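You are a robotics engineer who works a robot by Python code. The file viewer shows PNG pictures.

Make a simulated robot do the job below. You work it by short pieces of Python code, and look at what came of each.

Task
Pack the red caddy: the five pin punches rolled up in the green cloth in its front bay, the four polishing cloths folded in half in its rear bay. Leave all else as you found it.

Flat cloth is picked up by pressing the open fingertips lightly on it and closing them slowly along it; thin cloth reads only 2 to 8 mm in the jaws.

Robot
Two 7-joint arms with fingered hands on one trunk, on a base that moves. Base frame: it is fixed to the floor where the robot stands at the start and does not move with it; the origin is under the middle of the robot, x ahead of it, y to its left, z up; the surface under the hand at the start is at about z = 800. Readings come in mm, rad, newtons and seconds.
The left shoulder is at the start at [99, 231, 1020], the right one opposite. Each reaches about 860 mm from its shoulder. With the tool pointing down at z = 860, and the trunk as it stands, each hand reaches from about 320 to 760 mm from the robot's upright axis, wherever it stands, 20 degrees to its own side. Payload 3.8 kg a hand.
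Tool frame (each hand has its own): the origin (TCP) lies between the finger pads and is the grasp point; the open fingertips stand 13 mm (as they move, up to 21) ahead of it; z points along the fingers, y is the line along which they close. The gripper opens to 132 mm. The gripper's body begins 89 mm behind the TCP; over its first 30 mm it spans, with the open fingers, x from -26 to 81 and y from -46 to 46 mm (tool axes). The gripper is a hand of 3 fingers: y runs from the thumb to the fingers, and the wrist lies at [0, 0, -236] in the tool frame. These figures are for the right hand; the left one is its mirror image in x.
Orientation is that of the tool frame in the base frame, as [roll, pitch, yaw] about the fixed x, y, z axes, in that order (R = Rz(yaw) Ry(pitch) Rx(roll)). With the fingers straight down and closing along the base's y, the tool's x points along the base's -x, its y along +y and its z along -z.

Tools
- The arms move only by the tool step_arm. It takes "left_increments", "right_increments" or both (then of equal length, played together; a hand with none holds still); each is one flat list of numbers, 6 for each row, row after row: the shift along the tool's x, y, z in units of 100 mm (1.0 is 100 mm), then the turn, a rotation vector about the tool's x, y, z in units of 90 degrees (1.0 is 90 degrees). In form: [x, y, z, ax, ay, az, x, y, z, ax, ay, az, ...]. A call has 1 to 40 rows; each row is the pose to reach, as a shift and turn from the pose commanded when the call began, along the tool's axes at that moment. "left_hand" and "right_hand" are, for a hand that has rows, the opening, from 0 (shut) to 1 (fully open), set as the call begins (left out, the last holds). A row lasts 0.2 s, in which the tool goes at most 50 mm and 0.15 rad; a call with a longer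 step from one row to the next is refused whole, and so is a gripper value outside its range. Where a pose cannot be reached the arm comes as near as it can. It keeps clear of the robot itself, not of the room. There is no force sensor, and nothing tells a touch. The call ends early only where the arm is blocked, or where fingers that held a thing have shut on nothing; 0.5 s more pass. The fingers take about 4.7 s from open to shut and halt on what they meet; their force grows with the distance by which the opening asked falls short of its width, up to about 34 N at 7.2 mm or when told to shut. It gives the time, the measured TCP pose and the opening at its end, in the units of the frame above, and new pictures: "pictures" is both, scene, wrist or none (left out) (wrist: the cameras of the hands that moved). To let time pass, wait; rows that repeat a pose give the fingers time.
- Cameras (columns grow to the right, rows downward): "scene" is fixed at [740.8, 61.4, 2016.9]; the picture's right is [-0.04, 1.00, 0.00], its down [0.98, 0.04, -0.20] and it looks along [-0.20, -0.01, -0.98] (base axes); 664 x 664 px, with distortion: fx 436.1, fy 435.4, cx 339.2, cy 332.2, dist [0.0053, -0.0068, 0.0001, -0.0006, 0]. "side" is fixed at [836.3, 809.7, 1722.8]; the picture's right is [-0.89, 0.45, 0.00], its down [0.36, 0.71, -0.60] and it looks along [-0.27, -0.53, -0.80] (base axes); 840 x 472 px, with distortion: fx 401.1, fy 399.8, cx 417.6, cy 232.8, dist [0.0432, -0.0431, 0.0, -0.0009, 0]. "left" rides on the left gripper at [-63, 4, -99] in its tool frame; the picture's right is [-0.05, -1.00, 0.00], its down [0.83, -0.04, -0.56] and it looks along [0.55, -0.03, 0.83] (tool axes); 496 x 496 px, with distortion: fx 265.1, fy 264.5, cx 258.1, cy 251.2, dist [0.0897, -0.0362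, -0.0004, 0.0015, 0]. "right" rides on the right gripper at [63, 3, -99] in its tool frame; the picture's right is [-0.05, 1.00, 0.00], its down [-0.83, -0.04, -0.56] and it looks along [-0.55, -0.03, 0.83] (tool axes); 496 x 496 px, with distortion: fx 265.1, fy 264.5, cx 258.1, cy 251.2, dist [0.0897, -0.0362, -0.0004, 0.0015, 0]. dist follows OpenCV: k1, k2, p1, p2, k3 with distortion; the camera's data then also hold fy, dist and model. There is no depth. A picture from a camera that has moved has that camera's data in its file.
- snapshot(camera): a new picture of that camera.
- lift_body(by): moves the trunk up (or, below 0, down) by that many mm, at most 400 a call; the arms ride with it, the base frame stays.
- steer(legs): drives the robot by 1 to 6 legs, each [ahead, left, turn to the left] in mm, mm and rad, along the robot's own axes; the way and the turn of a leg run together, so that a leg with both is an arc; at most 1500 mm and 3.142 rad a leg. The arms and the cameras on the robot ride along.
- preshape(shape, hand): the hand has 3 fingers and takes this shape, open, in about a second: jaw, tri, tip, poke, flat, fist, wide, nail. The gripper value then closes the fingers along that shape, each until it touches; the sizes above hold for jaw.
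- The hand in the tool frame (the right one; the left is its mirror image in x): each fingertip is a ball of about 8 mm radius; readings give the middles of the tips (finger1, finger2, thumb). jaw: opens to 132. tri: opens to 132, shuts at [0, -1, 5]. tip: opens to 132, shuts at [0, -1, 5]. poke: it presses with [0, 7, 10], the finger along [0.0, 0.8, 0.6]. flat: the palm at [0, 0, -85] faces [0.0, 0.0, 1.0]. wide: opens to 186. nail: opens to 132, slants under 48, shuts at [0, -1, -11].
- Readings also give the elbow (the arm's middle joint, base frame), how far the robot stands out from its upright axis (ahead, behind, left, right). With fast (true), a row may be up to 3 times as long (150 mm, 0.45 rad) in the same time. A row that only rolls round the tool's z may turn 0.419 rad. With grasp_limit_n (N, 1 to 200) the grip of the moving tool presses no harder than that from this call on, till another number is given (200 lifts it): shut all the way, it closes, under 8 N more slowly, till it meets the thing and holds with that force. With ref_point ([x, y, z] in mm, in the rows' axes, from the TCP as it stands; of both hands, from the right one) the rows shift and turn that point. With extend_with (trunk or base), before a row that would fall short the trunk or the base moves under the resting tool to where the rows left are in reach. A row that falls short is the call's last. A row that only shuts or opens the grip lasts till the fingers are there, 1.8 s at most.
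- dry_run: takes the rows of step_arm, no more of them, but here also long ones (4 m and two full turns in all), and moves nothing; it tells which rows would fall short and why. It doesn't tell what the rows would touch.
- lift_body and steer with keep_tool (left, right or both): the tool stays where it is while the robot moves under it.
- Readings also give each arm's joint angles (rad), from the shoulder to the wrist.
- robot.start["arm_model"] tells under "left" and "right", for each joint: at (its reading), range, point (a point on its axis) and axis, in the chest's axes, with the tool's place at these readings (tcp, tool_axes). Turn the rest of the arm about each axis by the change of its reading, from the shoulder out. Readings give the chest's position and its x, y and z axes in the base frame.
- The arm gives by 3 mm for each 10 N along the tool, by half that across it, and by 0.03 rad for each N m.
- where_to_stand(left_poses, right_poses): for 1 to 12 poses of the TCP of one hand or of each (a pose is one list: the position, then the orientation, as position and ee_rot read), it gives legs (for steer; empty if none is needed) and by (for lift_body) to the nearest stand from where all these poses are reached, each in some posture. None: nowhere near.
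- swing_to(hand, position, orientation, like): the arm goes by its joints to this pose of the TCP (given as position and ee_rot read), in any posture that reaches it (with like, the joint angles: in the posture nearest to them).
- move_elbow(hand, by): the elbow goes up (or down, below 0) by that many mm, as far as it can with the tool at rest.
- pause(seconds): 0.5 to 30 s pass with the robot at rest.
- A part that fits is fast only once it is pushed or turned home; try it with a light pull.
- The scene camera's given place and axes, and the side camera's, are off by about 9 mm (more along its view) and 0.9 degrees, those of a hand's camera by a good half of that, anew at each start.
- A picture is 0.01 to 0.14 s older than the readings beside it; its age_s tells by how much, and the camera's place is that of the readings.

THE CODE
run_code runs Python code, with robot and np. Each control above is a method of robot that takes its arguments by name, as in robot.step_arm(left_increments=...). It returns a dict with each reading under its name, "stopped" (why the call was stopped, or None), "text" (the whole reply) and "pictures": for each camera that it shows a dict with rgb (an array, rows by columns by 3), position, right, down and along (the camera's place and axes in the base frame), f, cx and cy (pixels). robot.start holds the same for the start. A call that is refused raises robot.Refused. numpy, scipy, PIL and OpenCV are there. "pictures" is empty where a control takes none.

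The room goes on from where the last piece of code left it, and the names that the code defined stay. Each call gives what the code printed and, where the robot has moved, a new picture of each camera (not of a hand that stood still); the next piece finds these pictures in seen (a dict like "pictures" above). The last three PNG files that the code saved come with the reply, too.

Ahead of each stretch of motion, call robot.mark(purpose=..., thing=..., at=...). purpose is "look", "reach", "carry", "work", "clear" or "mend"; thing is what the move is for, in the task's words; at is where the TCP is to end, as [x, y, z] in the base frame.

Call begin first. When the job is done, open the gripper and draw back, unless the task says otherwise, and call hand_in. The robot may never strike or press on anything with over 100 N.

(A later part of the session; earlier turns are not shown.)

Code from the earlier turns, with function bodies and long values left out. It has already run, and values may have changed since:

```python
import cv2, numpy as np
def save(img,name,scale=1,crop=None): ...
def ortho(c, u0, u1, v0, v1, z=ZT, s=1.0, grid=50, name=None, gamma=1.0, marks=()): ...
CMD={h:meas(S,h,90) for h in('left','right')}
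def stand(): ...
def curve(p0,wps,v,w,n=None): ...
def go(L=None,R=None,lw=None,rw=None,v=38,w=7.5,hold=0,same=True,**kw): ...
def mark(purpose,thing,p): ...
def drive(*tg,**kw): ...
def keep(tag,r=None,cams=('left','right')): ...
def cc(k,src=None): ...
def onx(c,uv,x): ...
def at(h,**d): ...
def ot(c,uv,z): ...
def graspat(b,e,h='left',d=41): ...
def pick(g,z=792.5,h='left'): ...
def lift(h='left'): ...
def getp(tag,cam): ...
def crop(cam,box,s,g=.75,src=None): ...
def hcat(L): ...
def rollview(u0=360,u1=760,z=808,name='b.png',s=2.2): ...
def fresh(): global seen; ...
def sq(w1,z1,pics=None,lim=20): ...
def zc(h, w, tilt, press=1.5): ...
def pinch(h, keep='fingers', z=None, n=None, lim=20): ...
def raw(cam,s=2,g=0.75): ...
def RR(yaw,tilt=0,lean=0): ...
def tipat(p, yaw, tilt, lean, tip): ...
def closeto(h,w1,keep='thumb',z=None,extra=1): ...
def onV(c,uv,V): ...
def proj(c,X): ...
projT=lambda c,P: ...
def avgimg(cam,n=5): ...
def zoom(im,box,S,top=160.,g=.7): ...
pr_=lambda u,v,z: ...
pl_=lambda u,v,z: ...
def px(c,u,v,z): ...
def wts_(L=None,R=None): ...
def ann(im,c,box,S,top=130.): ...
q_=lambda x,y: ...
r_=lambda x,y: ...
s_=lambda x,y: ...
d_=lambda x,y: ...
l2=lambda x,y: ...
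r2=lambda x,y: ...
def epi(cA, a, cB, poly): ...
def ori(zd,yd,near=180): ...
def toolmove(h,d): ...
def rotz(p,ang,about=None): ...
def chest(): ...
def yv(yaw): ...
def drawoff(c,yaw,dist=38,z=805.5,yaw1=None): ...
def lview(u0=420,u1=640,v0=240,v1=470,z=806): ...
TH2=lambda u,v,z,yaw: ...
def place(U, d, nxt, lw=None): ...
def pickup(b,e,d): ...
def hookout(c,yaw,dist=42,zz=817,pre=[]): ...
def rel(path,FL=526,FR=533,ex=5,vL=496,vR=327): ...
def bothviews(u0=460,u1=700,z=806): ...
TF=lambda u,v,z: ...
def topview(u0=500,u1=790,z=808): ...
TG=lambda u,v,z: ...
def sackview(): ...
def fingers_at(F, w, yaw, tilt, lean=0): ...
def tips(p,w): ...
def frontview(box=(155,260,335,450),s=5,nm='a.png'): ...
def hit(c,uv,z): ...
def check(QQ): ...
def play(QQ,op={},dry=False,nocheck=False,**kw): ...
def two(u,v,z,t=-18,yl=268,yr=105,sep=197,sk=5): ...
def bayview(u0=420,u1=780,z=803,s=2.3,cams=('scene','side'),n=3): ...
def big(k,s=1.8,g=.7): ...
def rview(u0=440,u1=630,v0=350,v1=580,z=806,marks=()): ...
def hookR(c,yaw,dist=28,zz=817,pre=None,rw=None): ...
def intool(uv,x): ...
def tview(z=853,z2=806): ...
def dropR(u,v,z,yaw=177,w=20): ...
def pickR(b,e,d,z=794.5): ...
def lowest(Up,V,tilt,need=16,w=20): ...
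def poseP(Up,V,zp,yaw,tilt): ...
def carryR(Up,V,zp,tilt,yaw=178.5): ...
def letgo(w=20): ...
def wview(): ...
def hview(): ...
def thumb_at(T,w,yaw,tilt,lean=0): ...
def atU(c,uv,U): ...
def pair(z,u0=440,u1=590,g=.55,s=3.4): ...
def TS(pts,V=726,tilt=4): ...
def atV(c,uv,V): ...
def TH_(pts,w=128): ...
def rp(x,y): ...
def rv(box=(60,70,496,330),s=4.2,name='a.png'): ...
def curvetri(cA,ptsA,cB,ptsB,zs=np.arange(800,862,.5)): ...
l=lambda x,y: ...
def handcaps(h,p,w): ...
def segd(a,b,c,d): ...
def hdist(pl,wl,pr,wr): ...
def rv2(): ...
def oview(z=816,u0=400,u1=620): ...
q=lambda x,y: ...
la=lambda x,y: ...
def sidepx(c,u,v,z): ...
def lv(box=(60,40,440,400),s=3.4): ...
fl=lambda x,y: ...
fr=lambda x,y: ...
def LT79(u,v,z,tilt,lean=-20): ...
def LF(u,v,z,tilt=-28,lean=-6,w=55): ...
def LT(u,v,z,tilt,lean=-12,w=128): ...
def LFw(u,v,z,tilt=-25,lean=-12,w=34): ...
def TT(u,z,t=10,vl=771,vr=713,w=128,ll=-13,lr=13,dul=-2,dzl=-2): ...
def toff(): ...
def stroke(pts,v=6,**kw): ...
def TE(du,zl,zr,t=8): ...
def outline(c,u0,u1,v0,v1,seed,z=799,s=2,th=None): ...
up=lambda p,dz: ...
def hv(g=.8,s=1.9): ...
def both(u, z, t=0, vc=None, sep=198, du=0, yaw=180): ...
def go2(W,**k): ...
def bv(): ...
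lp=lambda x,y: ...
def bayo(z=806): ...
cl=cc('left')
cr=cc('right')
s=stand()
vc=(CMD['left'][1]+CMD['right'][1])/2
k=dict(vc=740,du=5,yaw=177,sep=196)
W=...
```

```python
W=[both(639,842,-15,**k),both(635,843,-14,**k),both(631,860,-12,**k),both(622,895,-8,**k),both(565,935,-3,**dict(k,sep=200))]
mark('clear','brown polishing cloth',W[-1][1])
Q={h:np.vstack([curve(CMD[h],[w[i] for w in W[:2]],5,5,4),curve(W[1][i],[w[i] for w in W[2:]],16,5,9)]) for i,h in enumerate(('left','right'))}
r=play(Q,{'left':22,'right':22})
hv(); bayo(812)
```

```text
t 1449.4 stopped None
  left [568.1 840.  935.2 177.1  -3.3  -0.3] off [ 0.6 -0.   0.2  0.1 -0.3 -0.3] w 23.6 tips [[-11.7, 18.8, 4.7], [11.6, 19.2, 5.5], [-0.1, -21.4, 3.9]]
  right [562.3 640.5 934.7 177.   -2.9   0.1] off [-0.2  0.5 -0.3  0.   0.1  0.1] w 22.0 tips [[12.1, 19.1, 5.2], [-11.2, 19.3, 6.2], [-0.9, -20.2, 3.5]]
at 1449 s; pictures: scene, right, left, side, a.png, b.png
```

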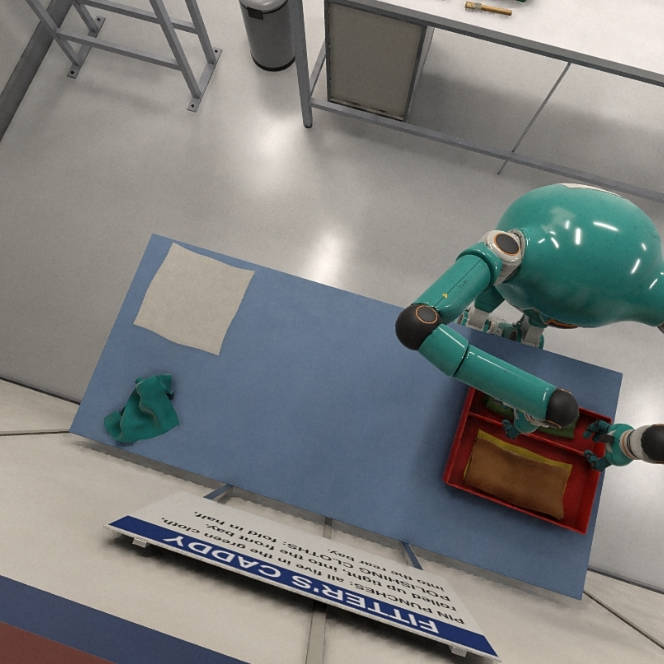

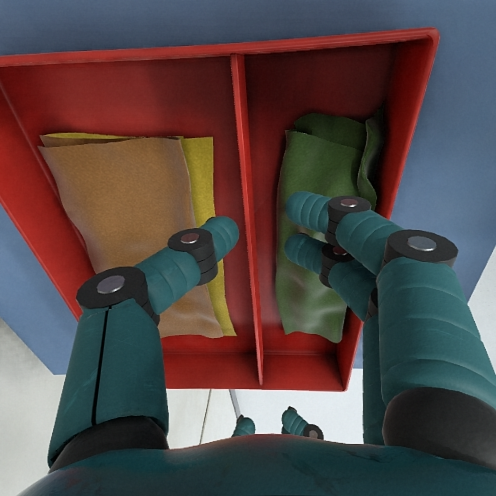

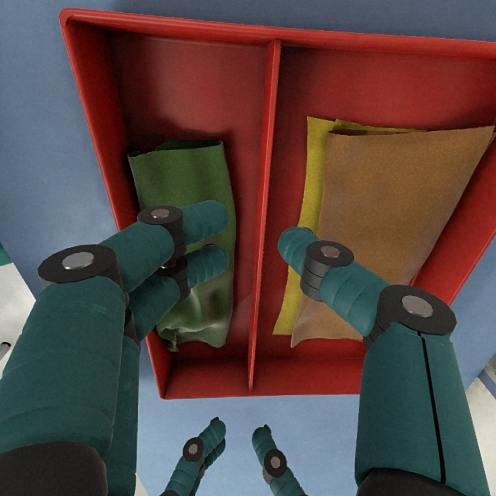

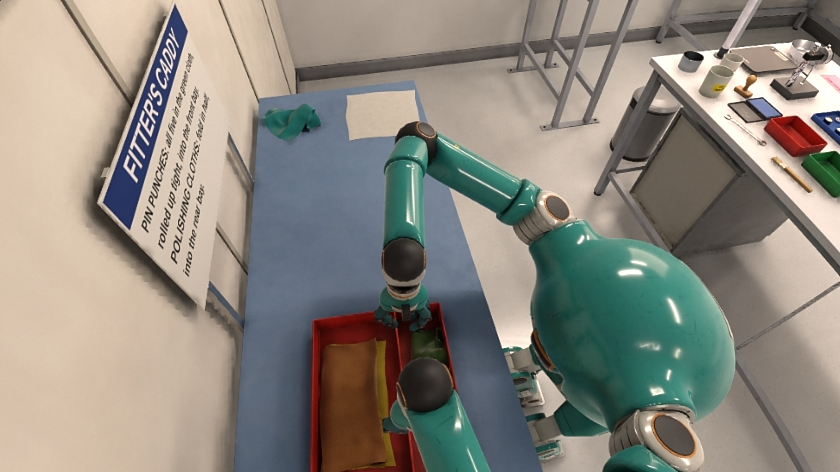

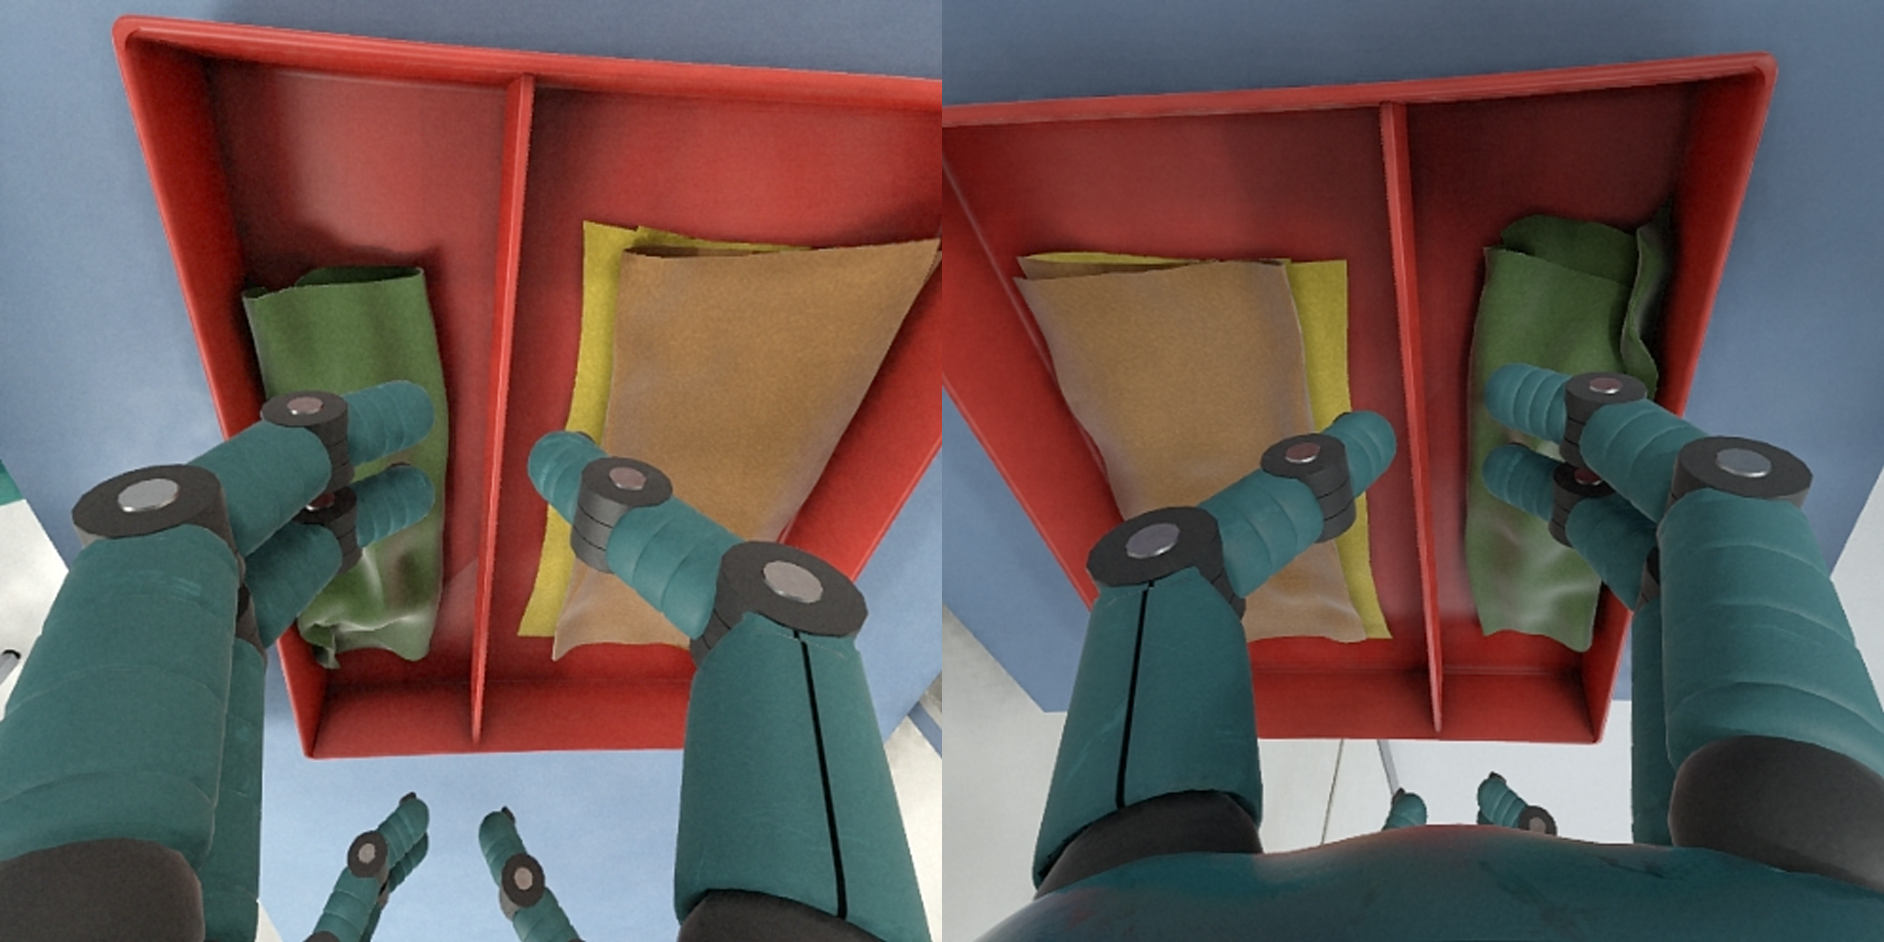

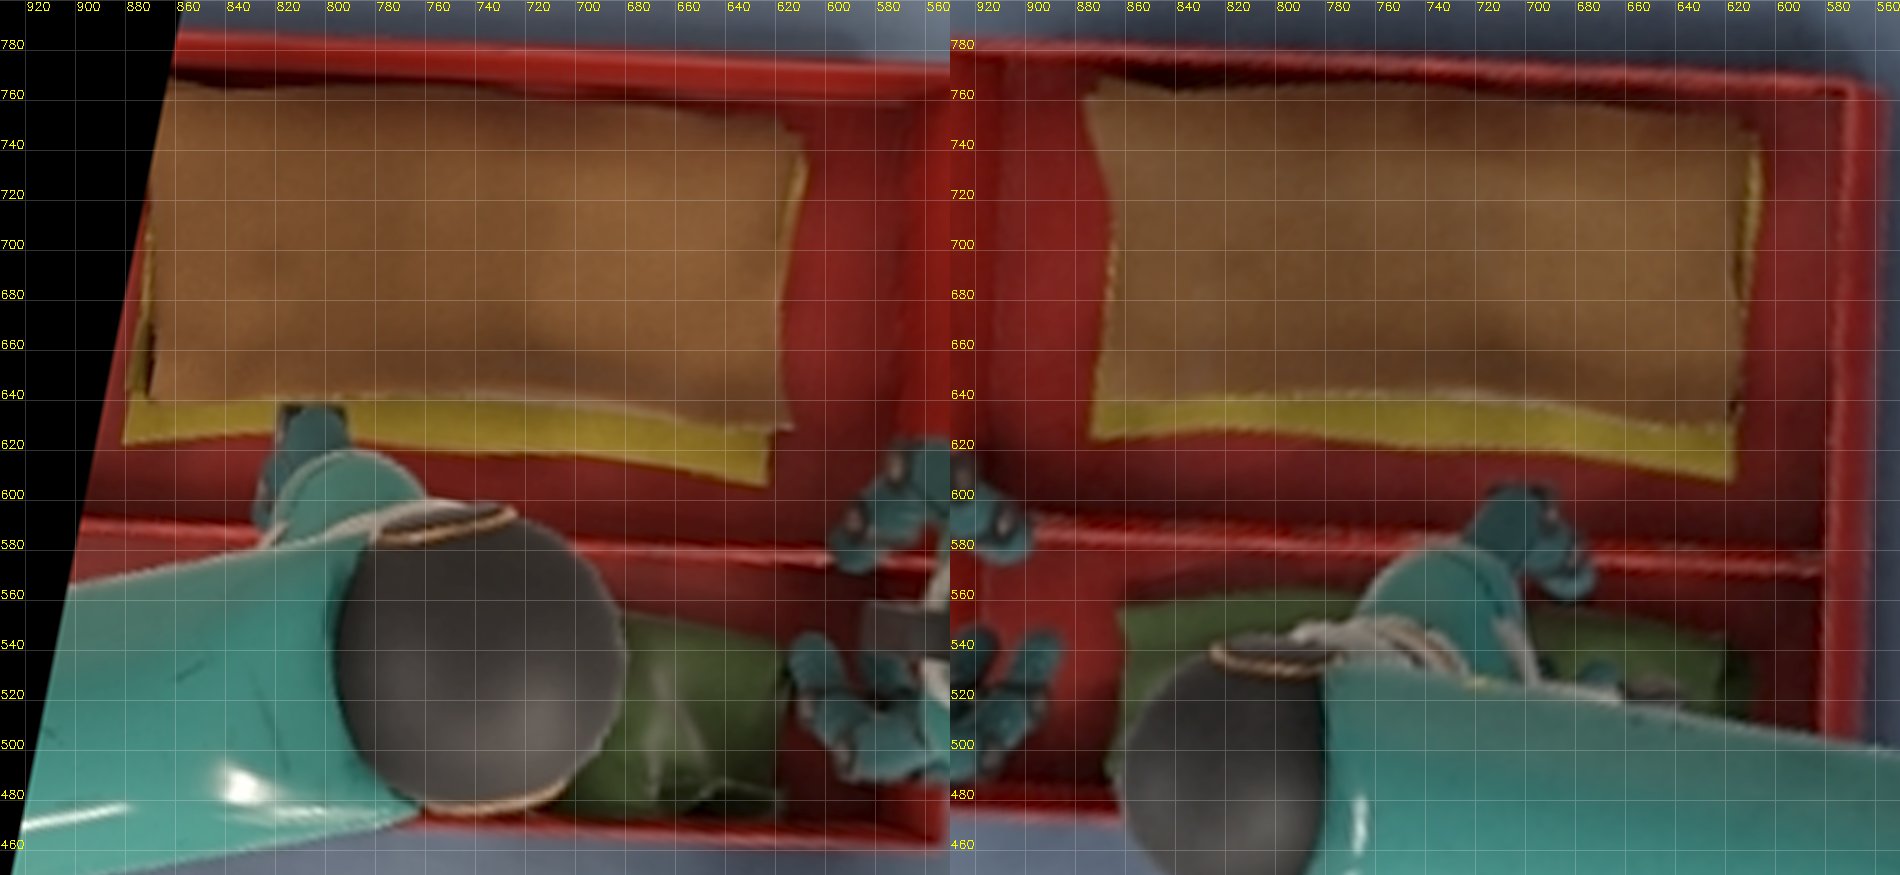

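```python
mark('reach','white polishing cloth',(481,-353,813))
r=drive((88,-252,0))
fresh()
save(hcat([ortho(cc(h),330,650,-415,-85,z=799,s=2.8,grid=20,gamma=.9) for h in ('left','right')]),'a.png')
```

```text
stand [ 101.7 -251.5    1.2]
t 1458.2 stopped None
  left [ 550.5 -133.3  935.2  178.    -3.2   -0.2] off [0. 0. 0. 0. 0. 0.] w 23.6 tips [[-11.7, 18.8, 4.7], [11.6, 19.2, 5.5], [-0.1, -21.4, 3.9]]
  right [ 548.5 -333.4  935.   178.    -2.9    0.2] off [0. 0. 0. 0. 0. 0.] w 22.0 tips [[12.1, 19.1, 5.2], [-11.2, 19.3, 6.2], [-0.9, -20.2, 3.5]]
at 1458 s; pictures: scene, right, left, side, a.png
```

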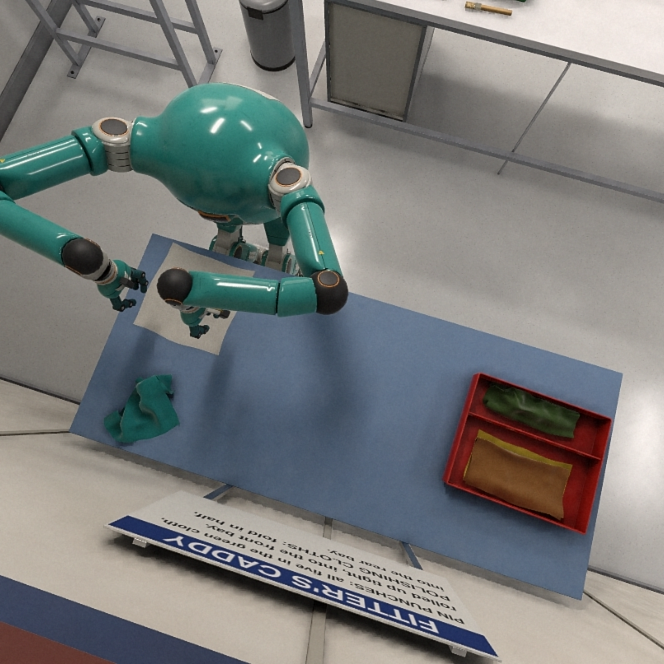

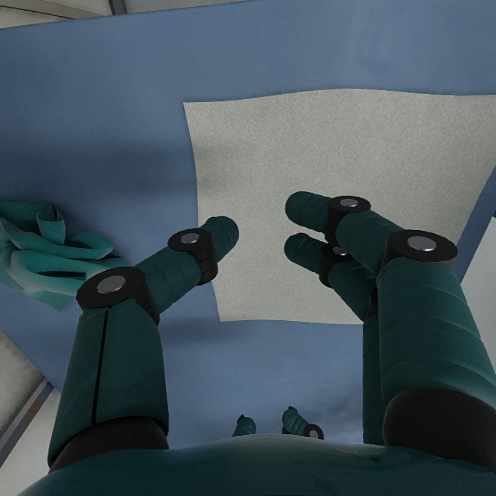

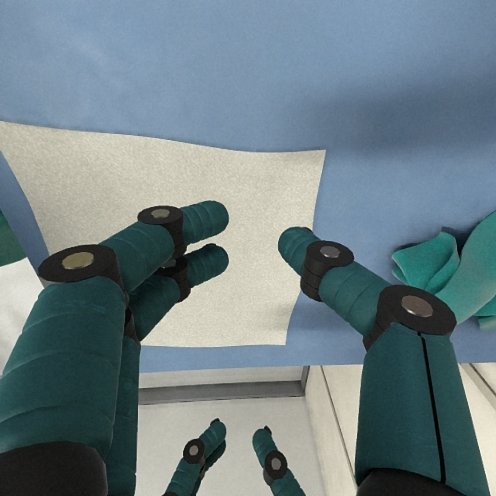

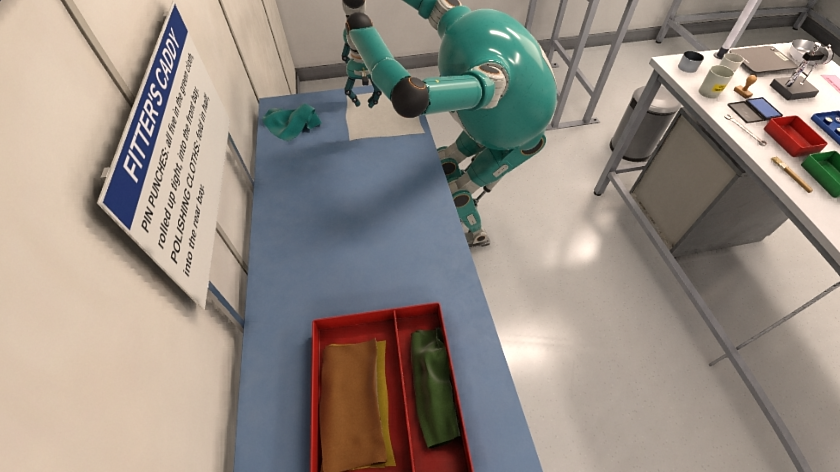

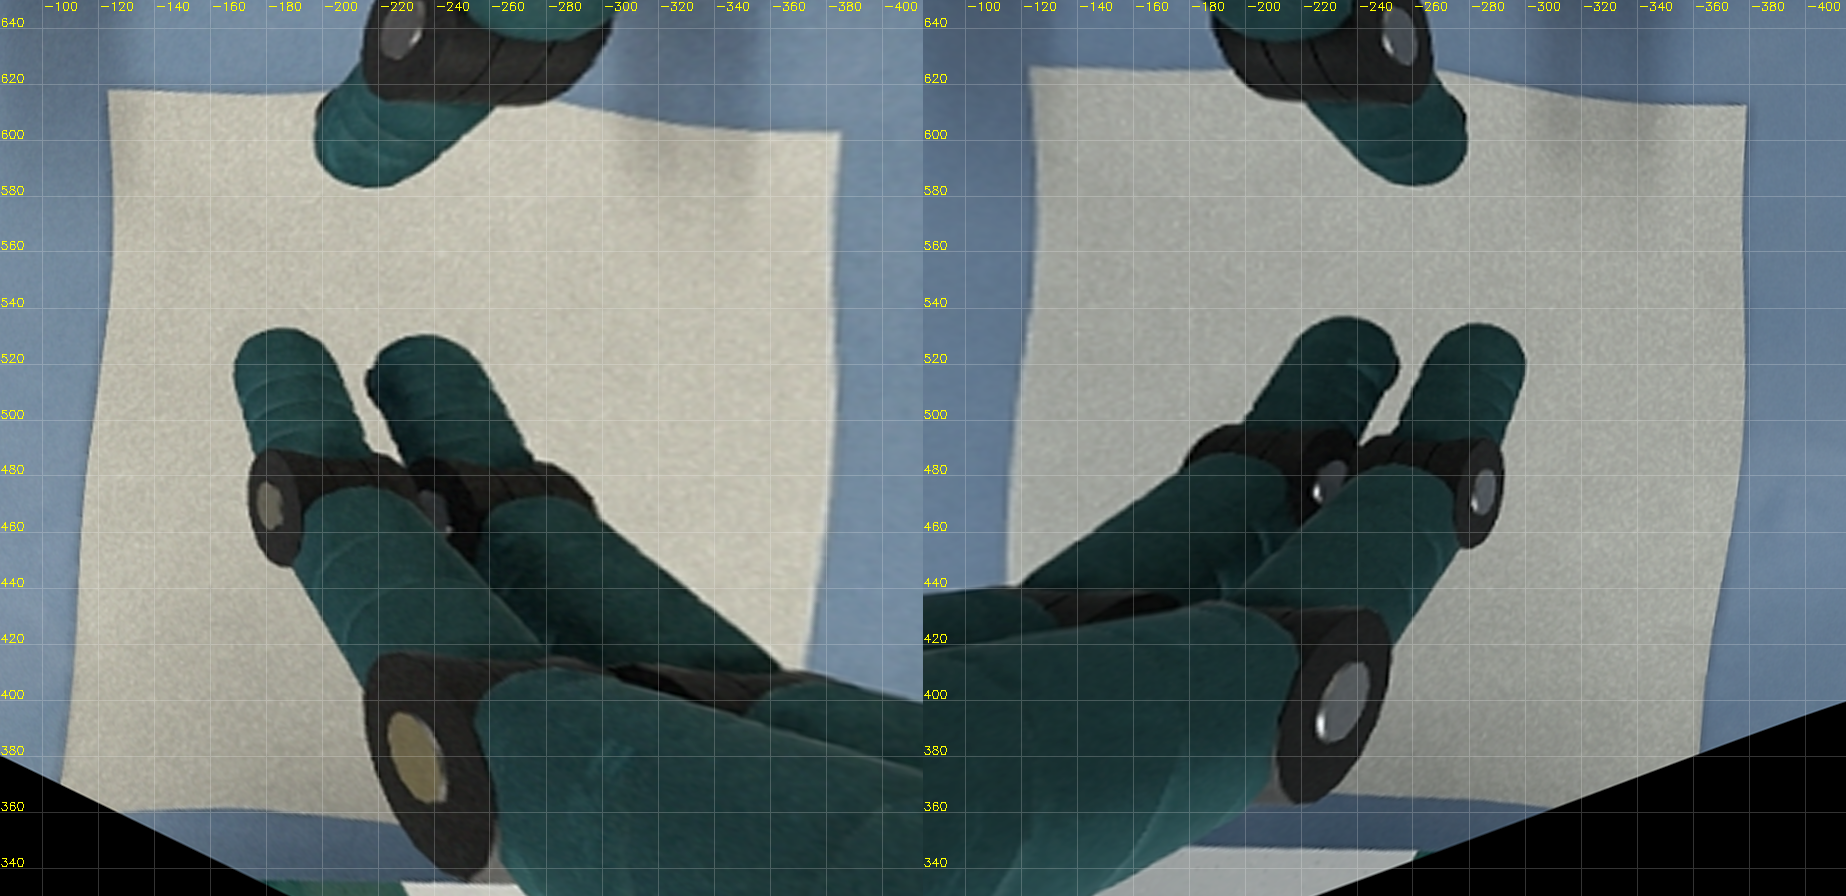

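```python
PL=np.array([486.5,-146,812.2,176.5,1.2,0.]); PR=np.array([484.5,-347.5,813.3,176.5,0.3,0.])
r=go(L=[up(PL,45),up(PL,7),PL],R=[up(PR,45),up(PR,7),PR],lw=36,rw=38,v=14)
hv()
```

```text
t 1461.0 stopped None
  left [ 486.9 -145.9  813.9  176.7    0.9   -0.1] off [ 0.4  0.1  1.7  0.2 -0.3 -0.1] w 37.2 tips [[-12.2, 26.4, 4.8], [12.6, 25.5, 5.5], [-0.1, -27.0, 3.7]]
  right [ 484.1 -346.9  815.   176.7   -0.    -0. ] off [-0.4  0.6  1.7  0.2 -0.3 -0. ] w 38.1 tips [[12.7, 27.0, 5.4], [-12.4, 27.0, 6.0], [0.2, -28.0, 4.1]]
at 1461 s; pictures: scene, right, left, side, a.png
```

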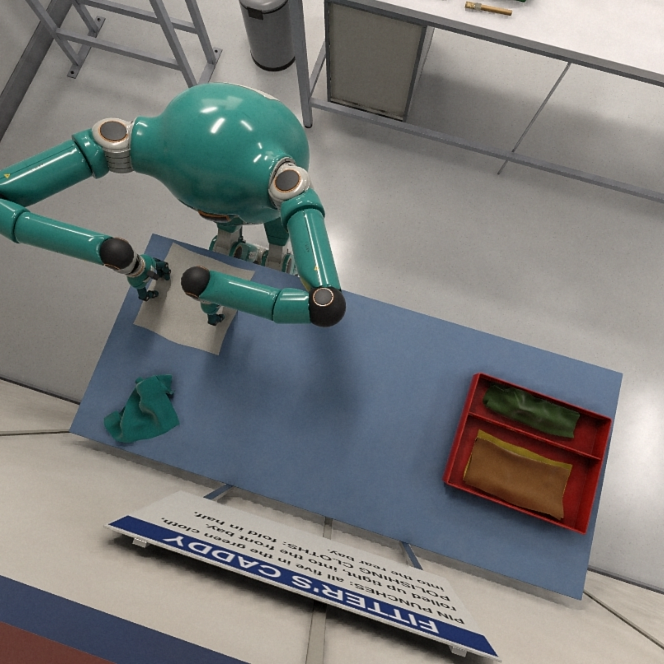

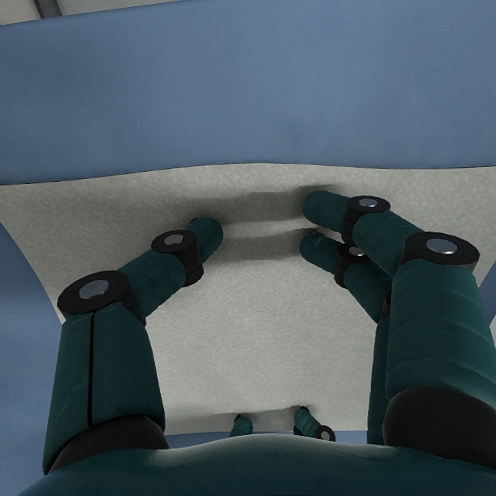

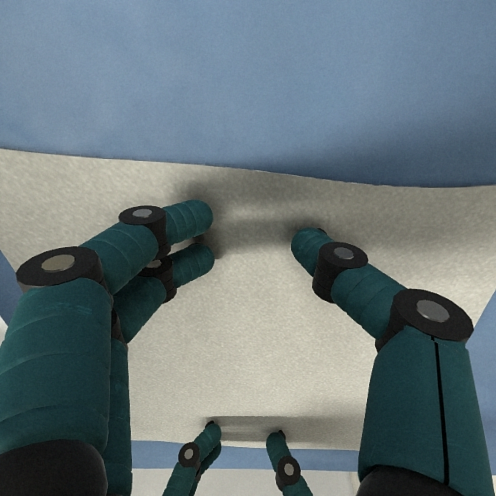

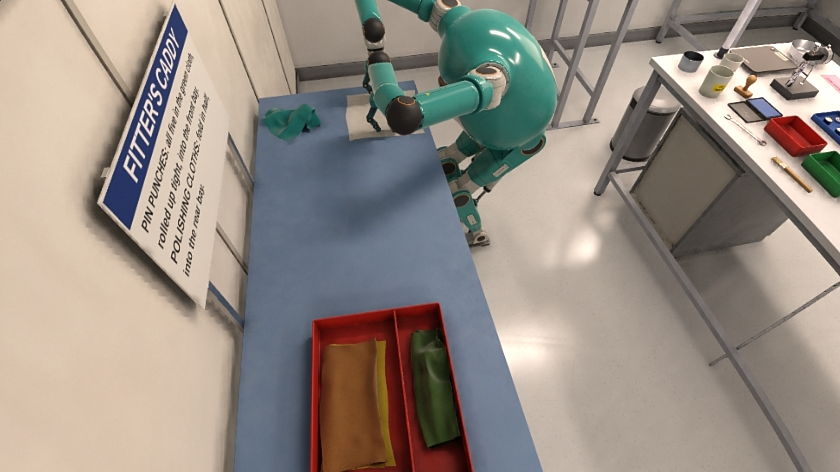

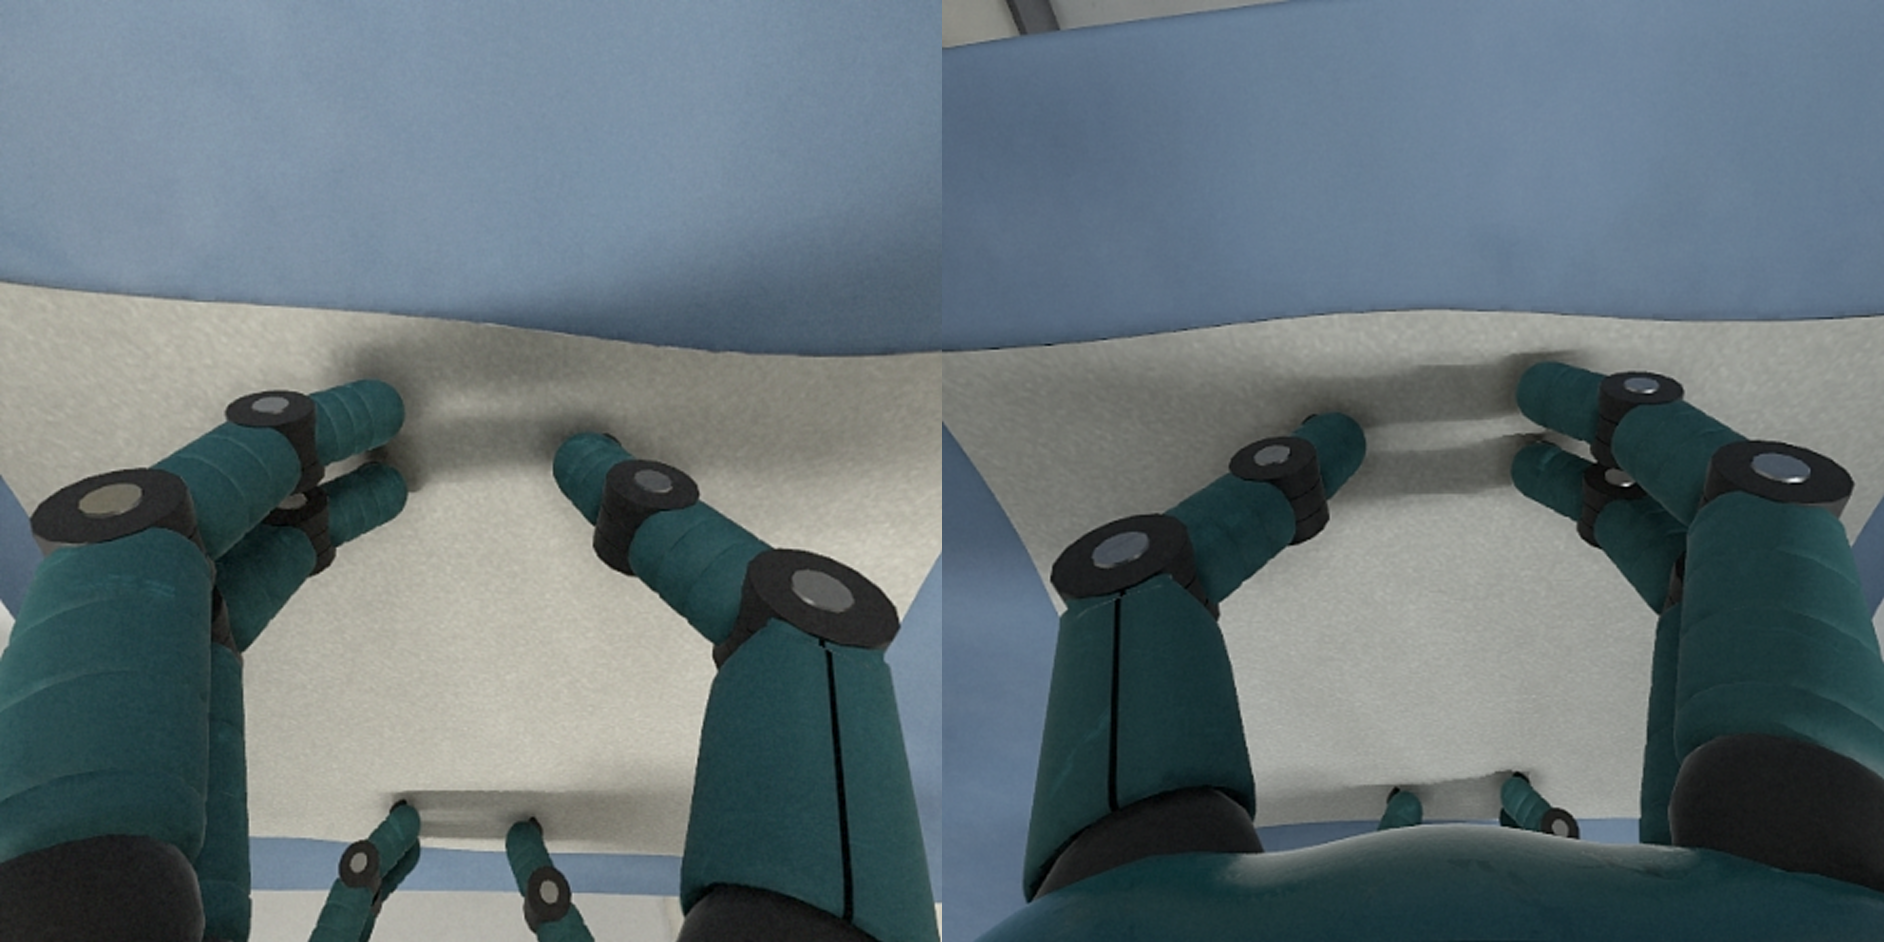

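```python
mark('work','white polishing cloth',up(PR,35))
r=play({'left':pinch('left',None,z=812.0,n=7),'right':pinch('right',None,z=813.3,n=7)},{'left':0,'right':0},grasp_limit_n=18)
r=go(L=[at('left',z=848,dv=-2)],R=[at('right',z=848,dv=2)],v=12)
hv()
```

```text
t 1465.3 stopped None
  left [ 487.2 -146.1  814.   176.6    0.9   -0.2] off [ 0.7 -0.1  2.   0.1 -0.3 -0.2] w 0.0 tips [[-12.6, 5.4, 4.9], [12.3, -1.8, 2.7], [0.1, -4.7, 3.1]]
  right [ 483.9 -346.7  814.4  176.6    0.2    0.1] off [-0.6  0.8  1.1  0.1 -0.1  0.1] w 0.9 tips [[11.5, -5.1, 2.8], [-12.2, 6.9, 3.2], [0.8, -6.3, 0.7]]
t 1466.8 stopped None
  left [ 486.4 -147.3  848.   176.6    1.1   -0. ] off [-0.1  0.7  0.   0.1 -0.1 -0. ] w 0.0 tips [[-12.6, 5.4, 4.9], [12.3, -1.8, 2.7], [0.1, -4.7, 3.1]]
  right [ 484.6 -345.3  848.2  176.6    0.2    0.1] off [ 0.1  0.2  0.2  0.1 -0.1  0.1] w 0.3 tips [[11.5, -5.1, 2.8], [-11.5, 6.1, 3.3], [0.8, -6.3, 0.7]]
at 1467 s; pictures: scene, right, left, side, a.png
```

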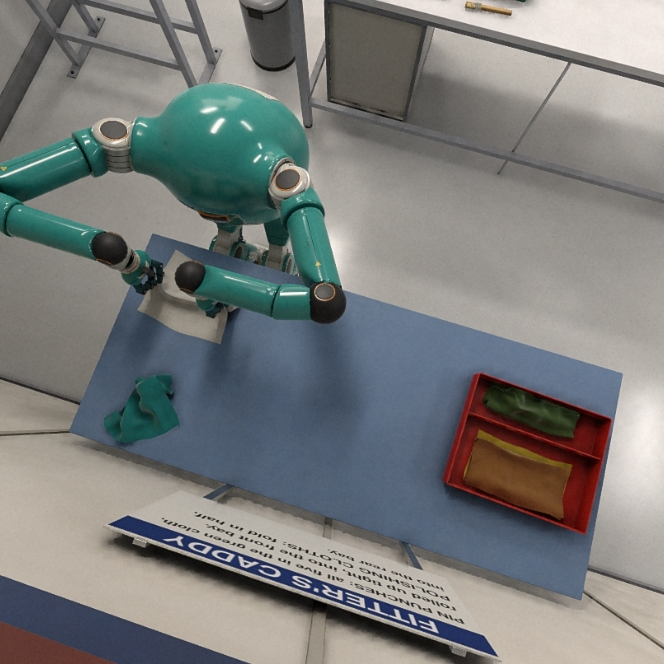

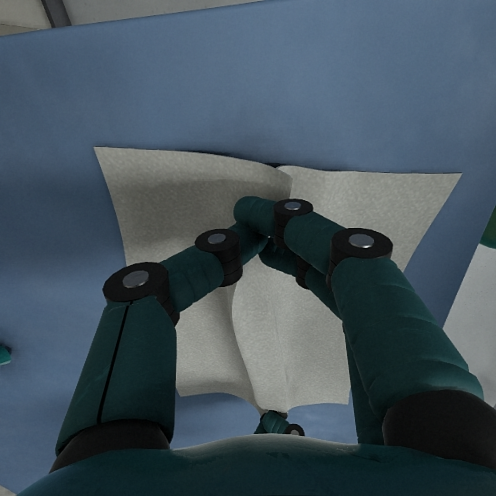

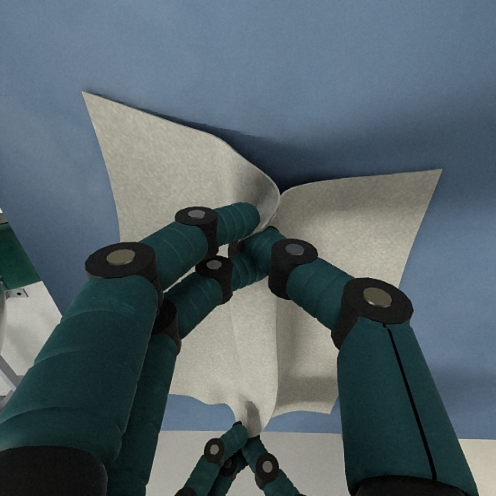

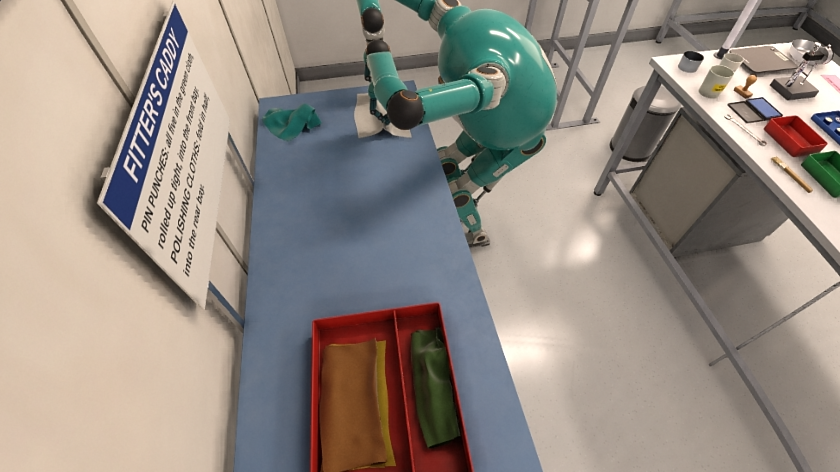

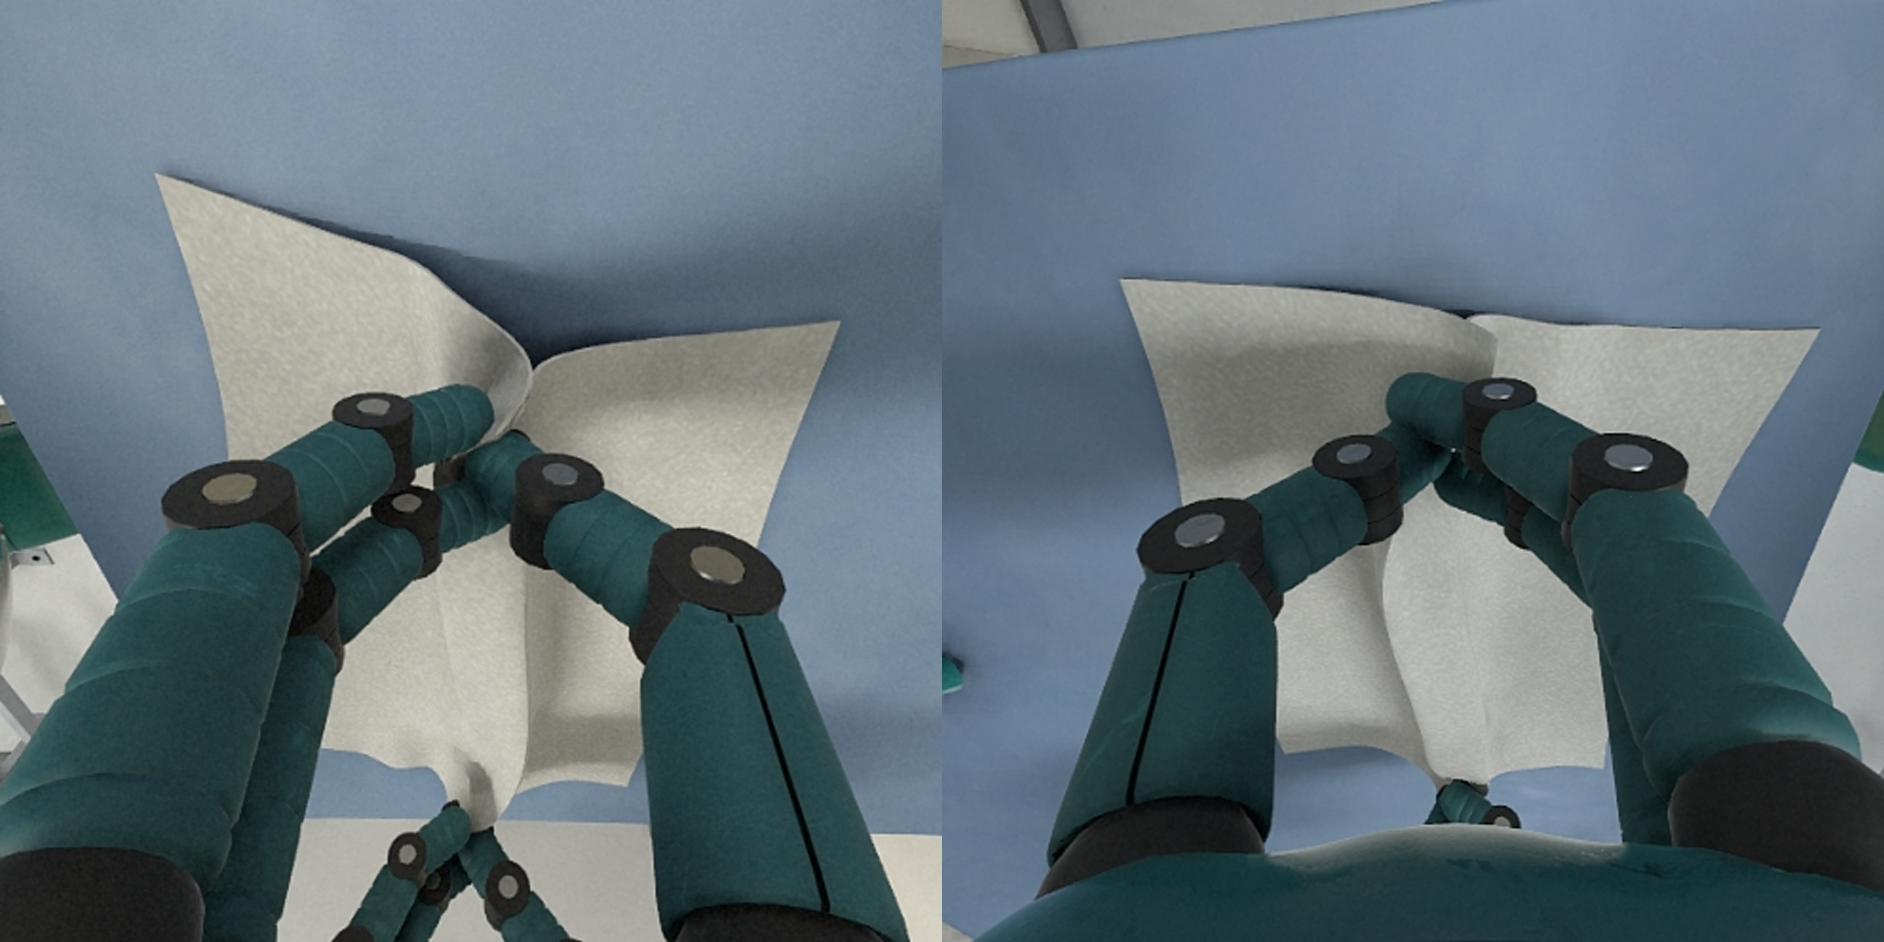

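```python
cl=cc('left'); cr=cc('right')
print(ot(cl,lp(155,173),800),ot(cl,lp(840,321),800),CMD['left'][:2]); print(ot(cr,rp(1820,328),800),ot(cr,rp(1120,279),800),CMD['right'][:2])
save(hcat([crop('left',(180,140,330,300),6,g=.9),crop('right',(190,140,340,300),6,g=.7)]),'a.png')
save(hcat([crop('left',(170,360,320,470),6,g=.9),crop('right',(190,360,340,470),6,g=.7)]),'b.png')
```

```text
[406.9 -91.9 800. ] [ 584.9 -128.   800. ] [ 486.5 -148. ]
[ 370.4 -345.4  800. ] [ 570.2 -382.   800. ] [ 484.5 -345.5]
at 1467 s; pictures: a.png, b.png
```

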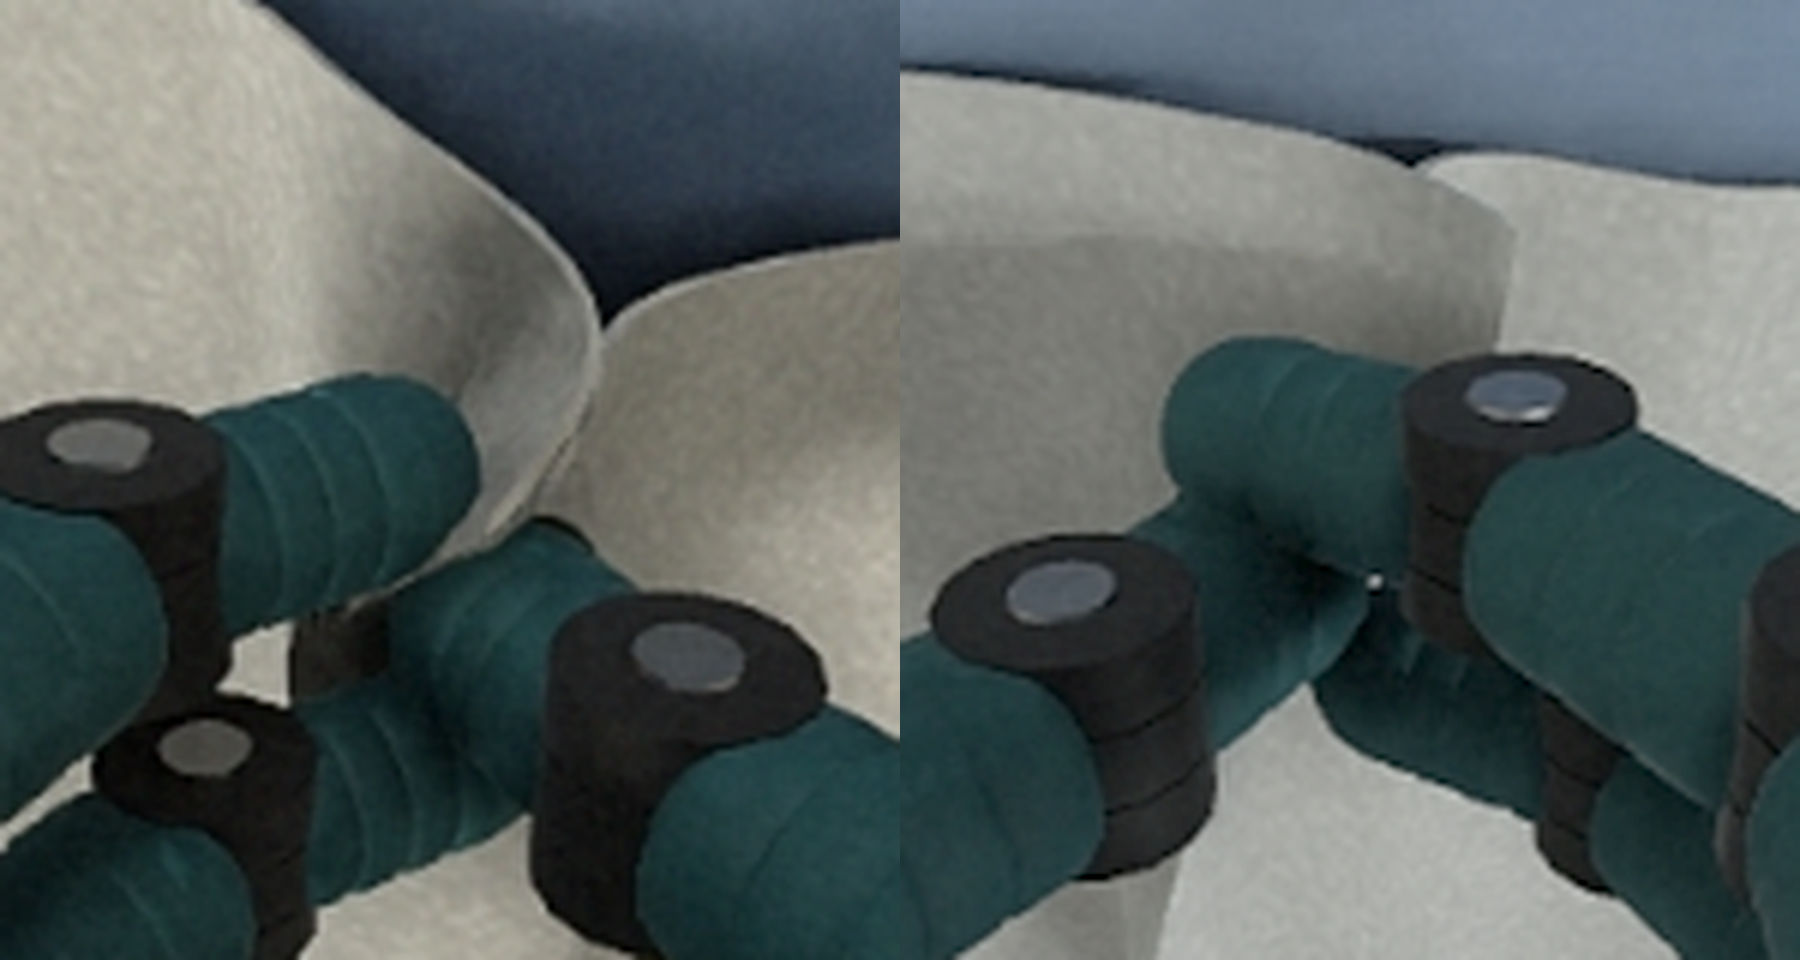

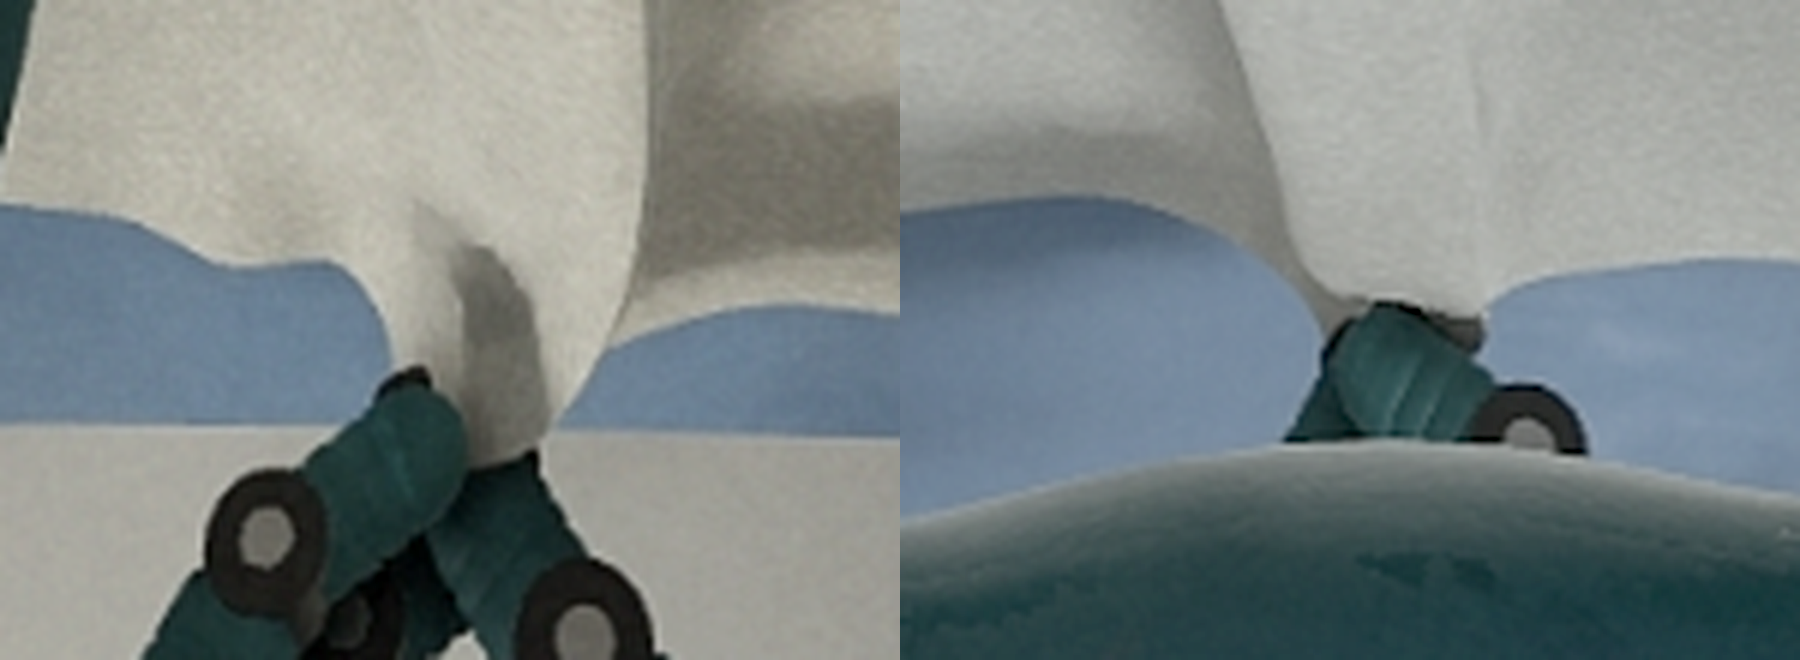

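```python
mark('carry','white polishing cloth',(636,640,850))
kk=dict(sep=196,yaw=177)
W=[both(487,900,0,du=3,**kk),both(500,968,-2,du=3,**kk),both(630,1000,-11,du=4,**kk),both(785,1000,-22,du=4,**kk)]
r=go2(W,v=26)
hv()
A=avgimg('side',3).astype(np.uint8); B=avgimg('scene',3).astype(np.uint8); src={'side':{'rgb':A},'scene':{'rgb':B}}
save(hcat([crop('side',(230,30,380,170),6,g=.8,src=src),crop('scene',(40,320,220,470),5.6,g=.8,src=src)]),'b.png')
```

```text
t 1471.0 stopped None
  left [ 787.1 -148.1  999.7  176.8  -22.     0.2] off [ 0.1  0.7 -0.3 -0.2  0.   0.2] w 0.0 tips [[-12.6, 5.4, 4.9], [12.3, -1.8, 2.7], [0.1, -4.7, 3.1]]
  right [ 783.3 -344.4  999.4  177.2  -22.1   -0.1] off [ 0.3  0.4 -0.6  0.2 -0.1 -0.1] w 0.3 tips [[11.5, -5.1, 2.8], [-11.5, 6.1, 3.3], [0.8, -6.3, 0.7]]
at 1471 s; pictures: scene, right, left, side, a.png, b.png
```

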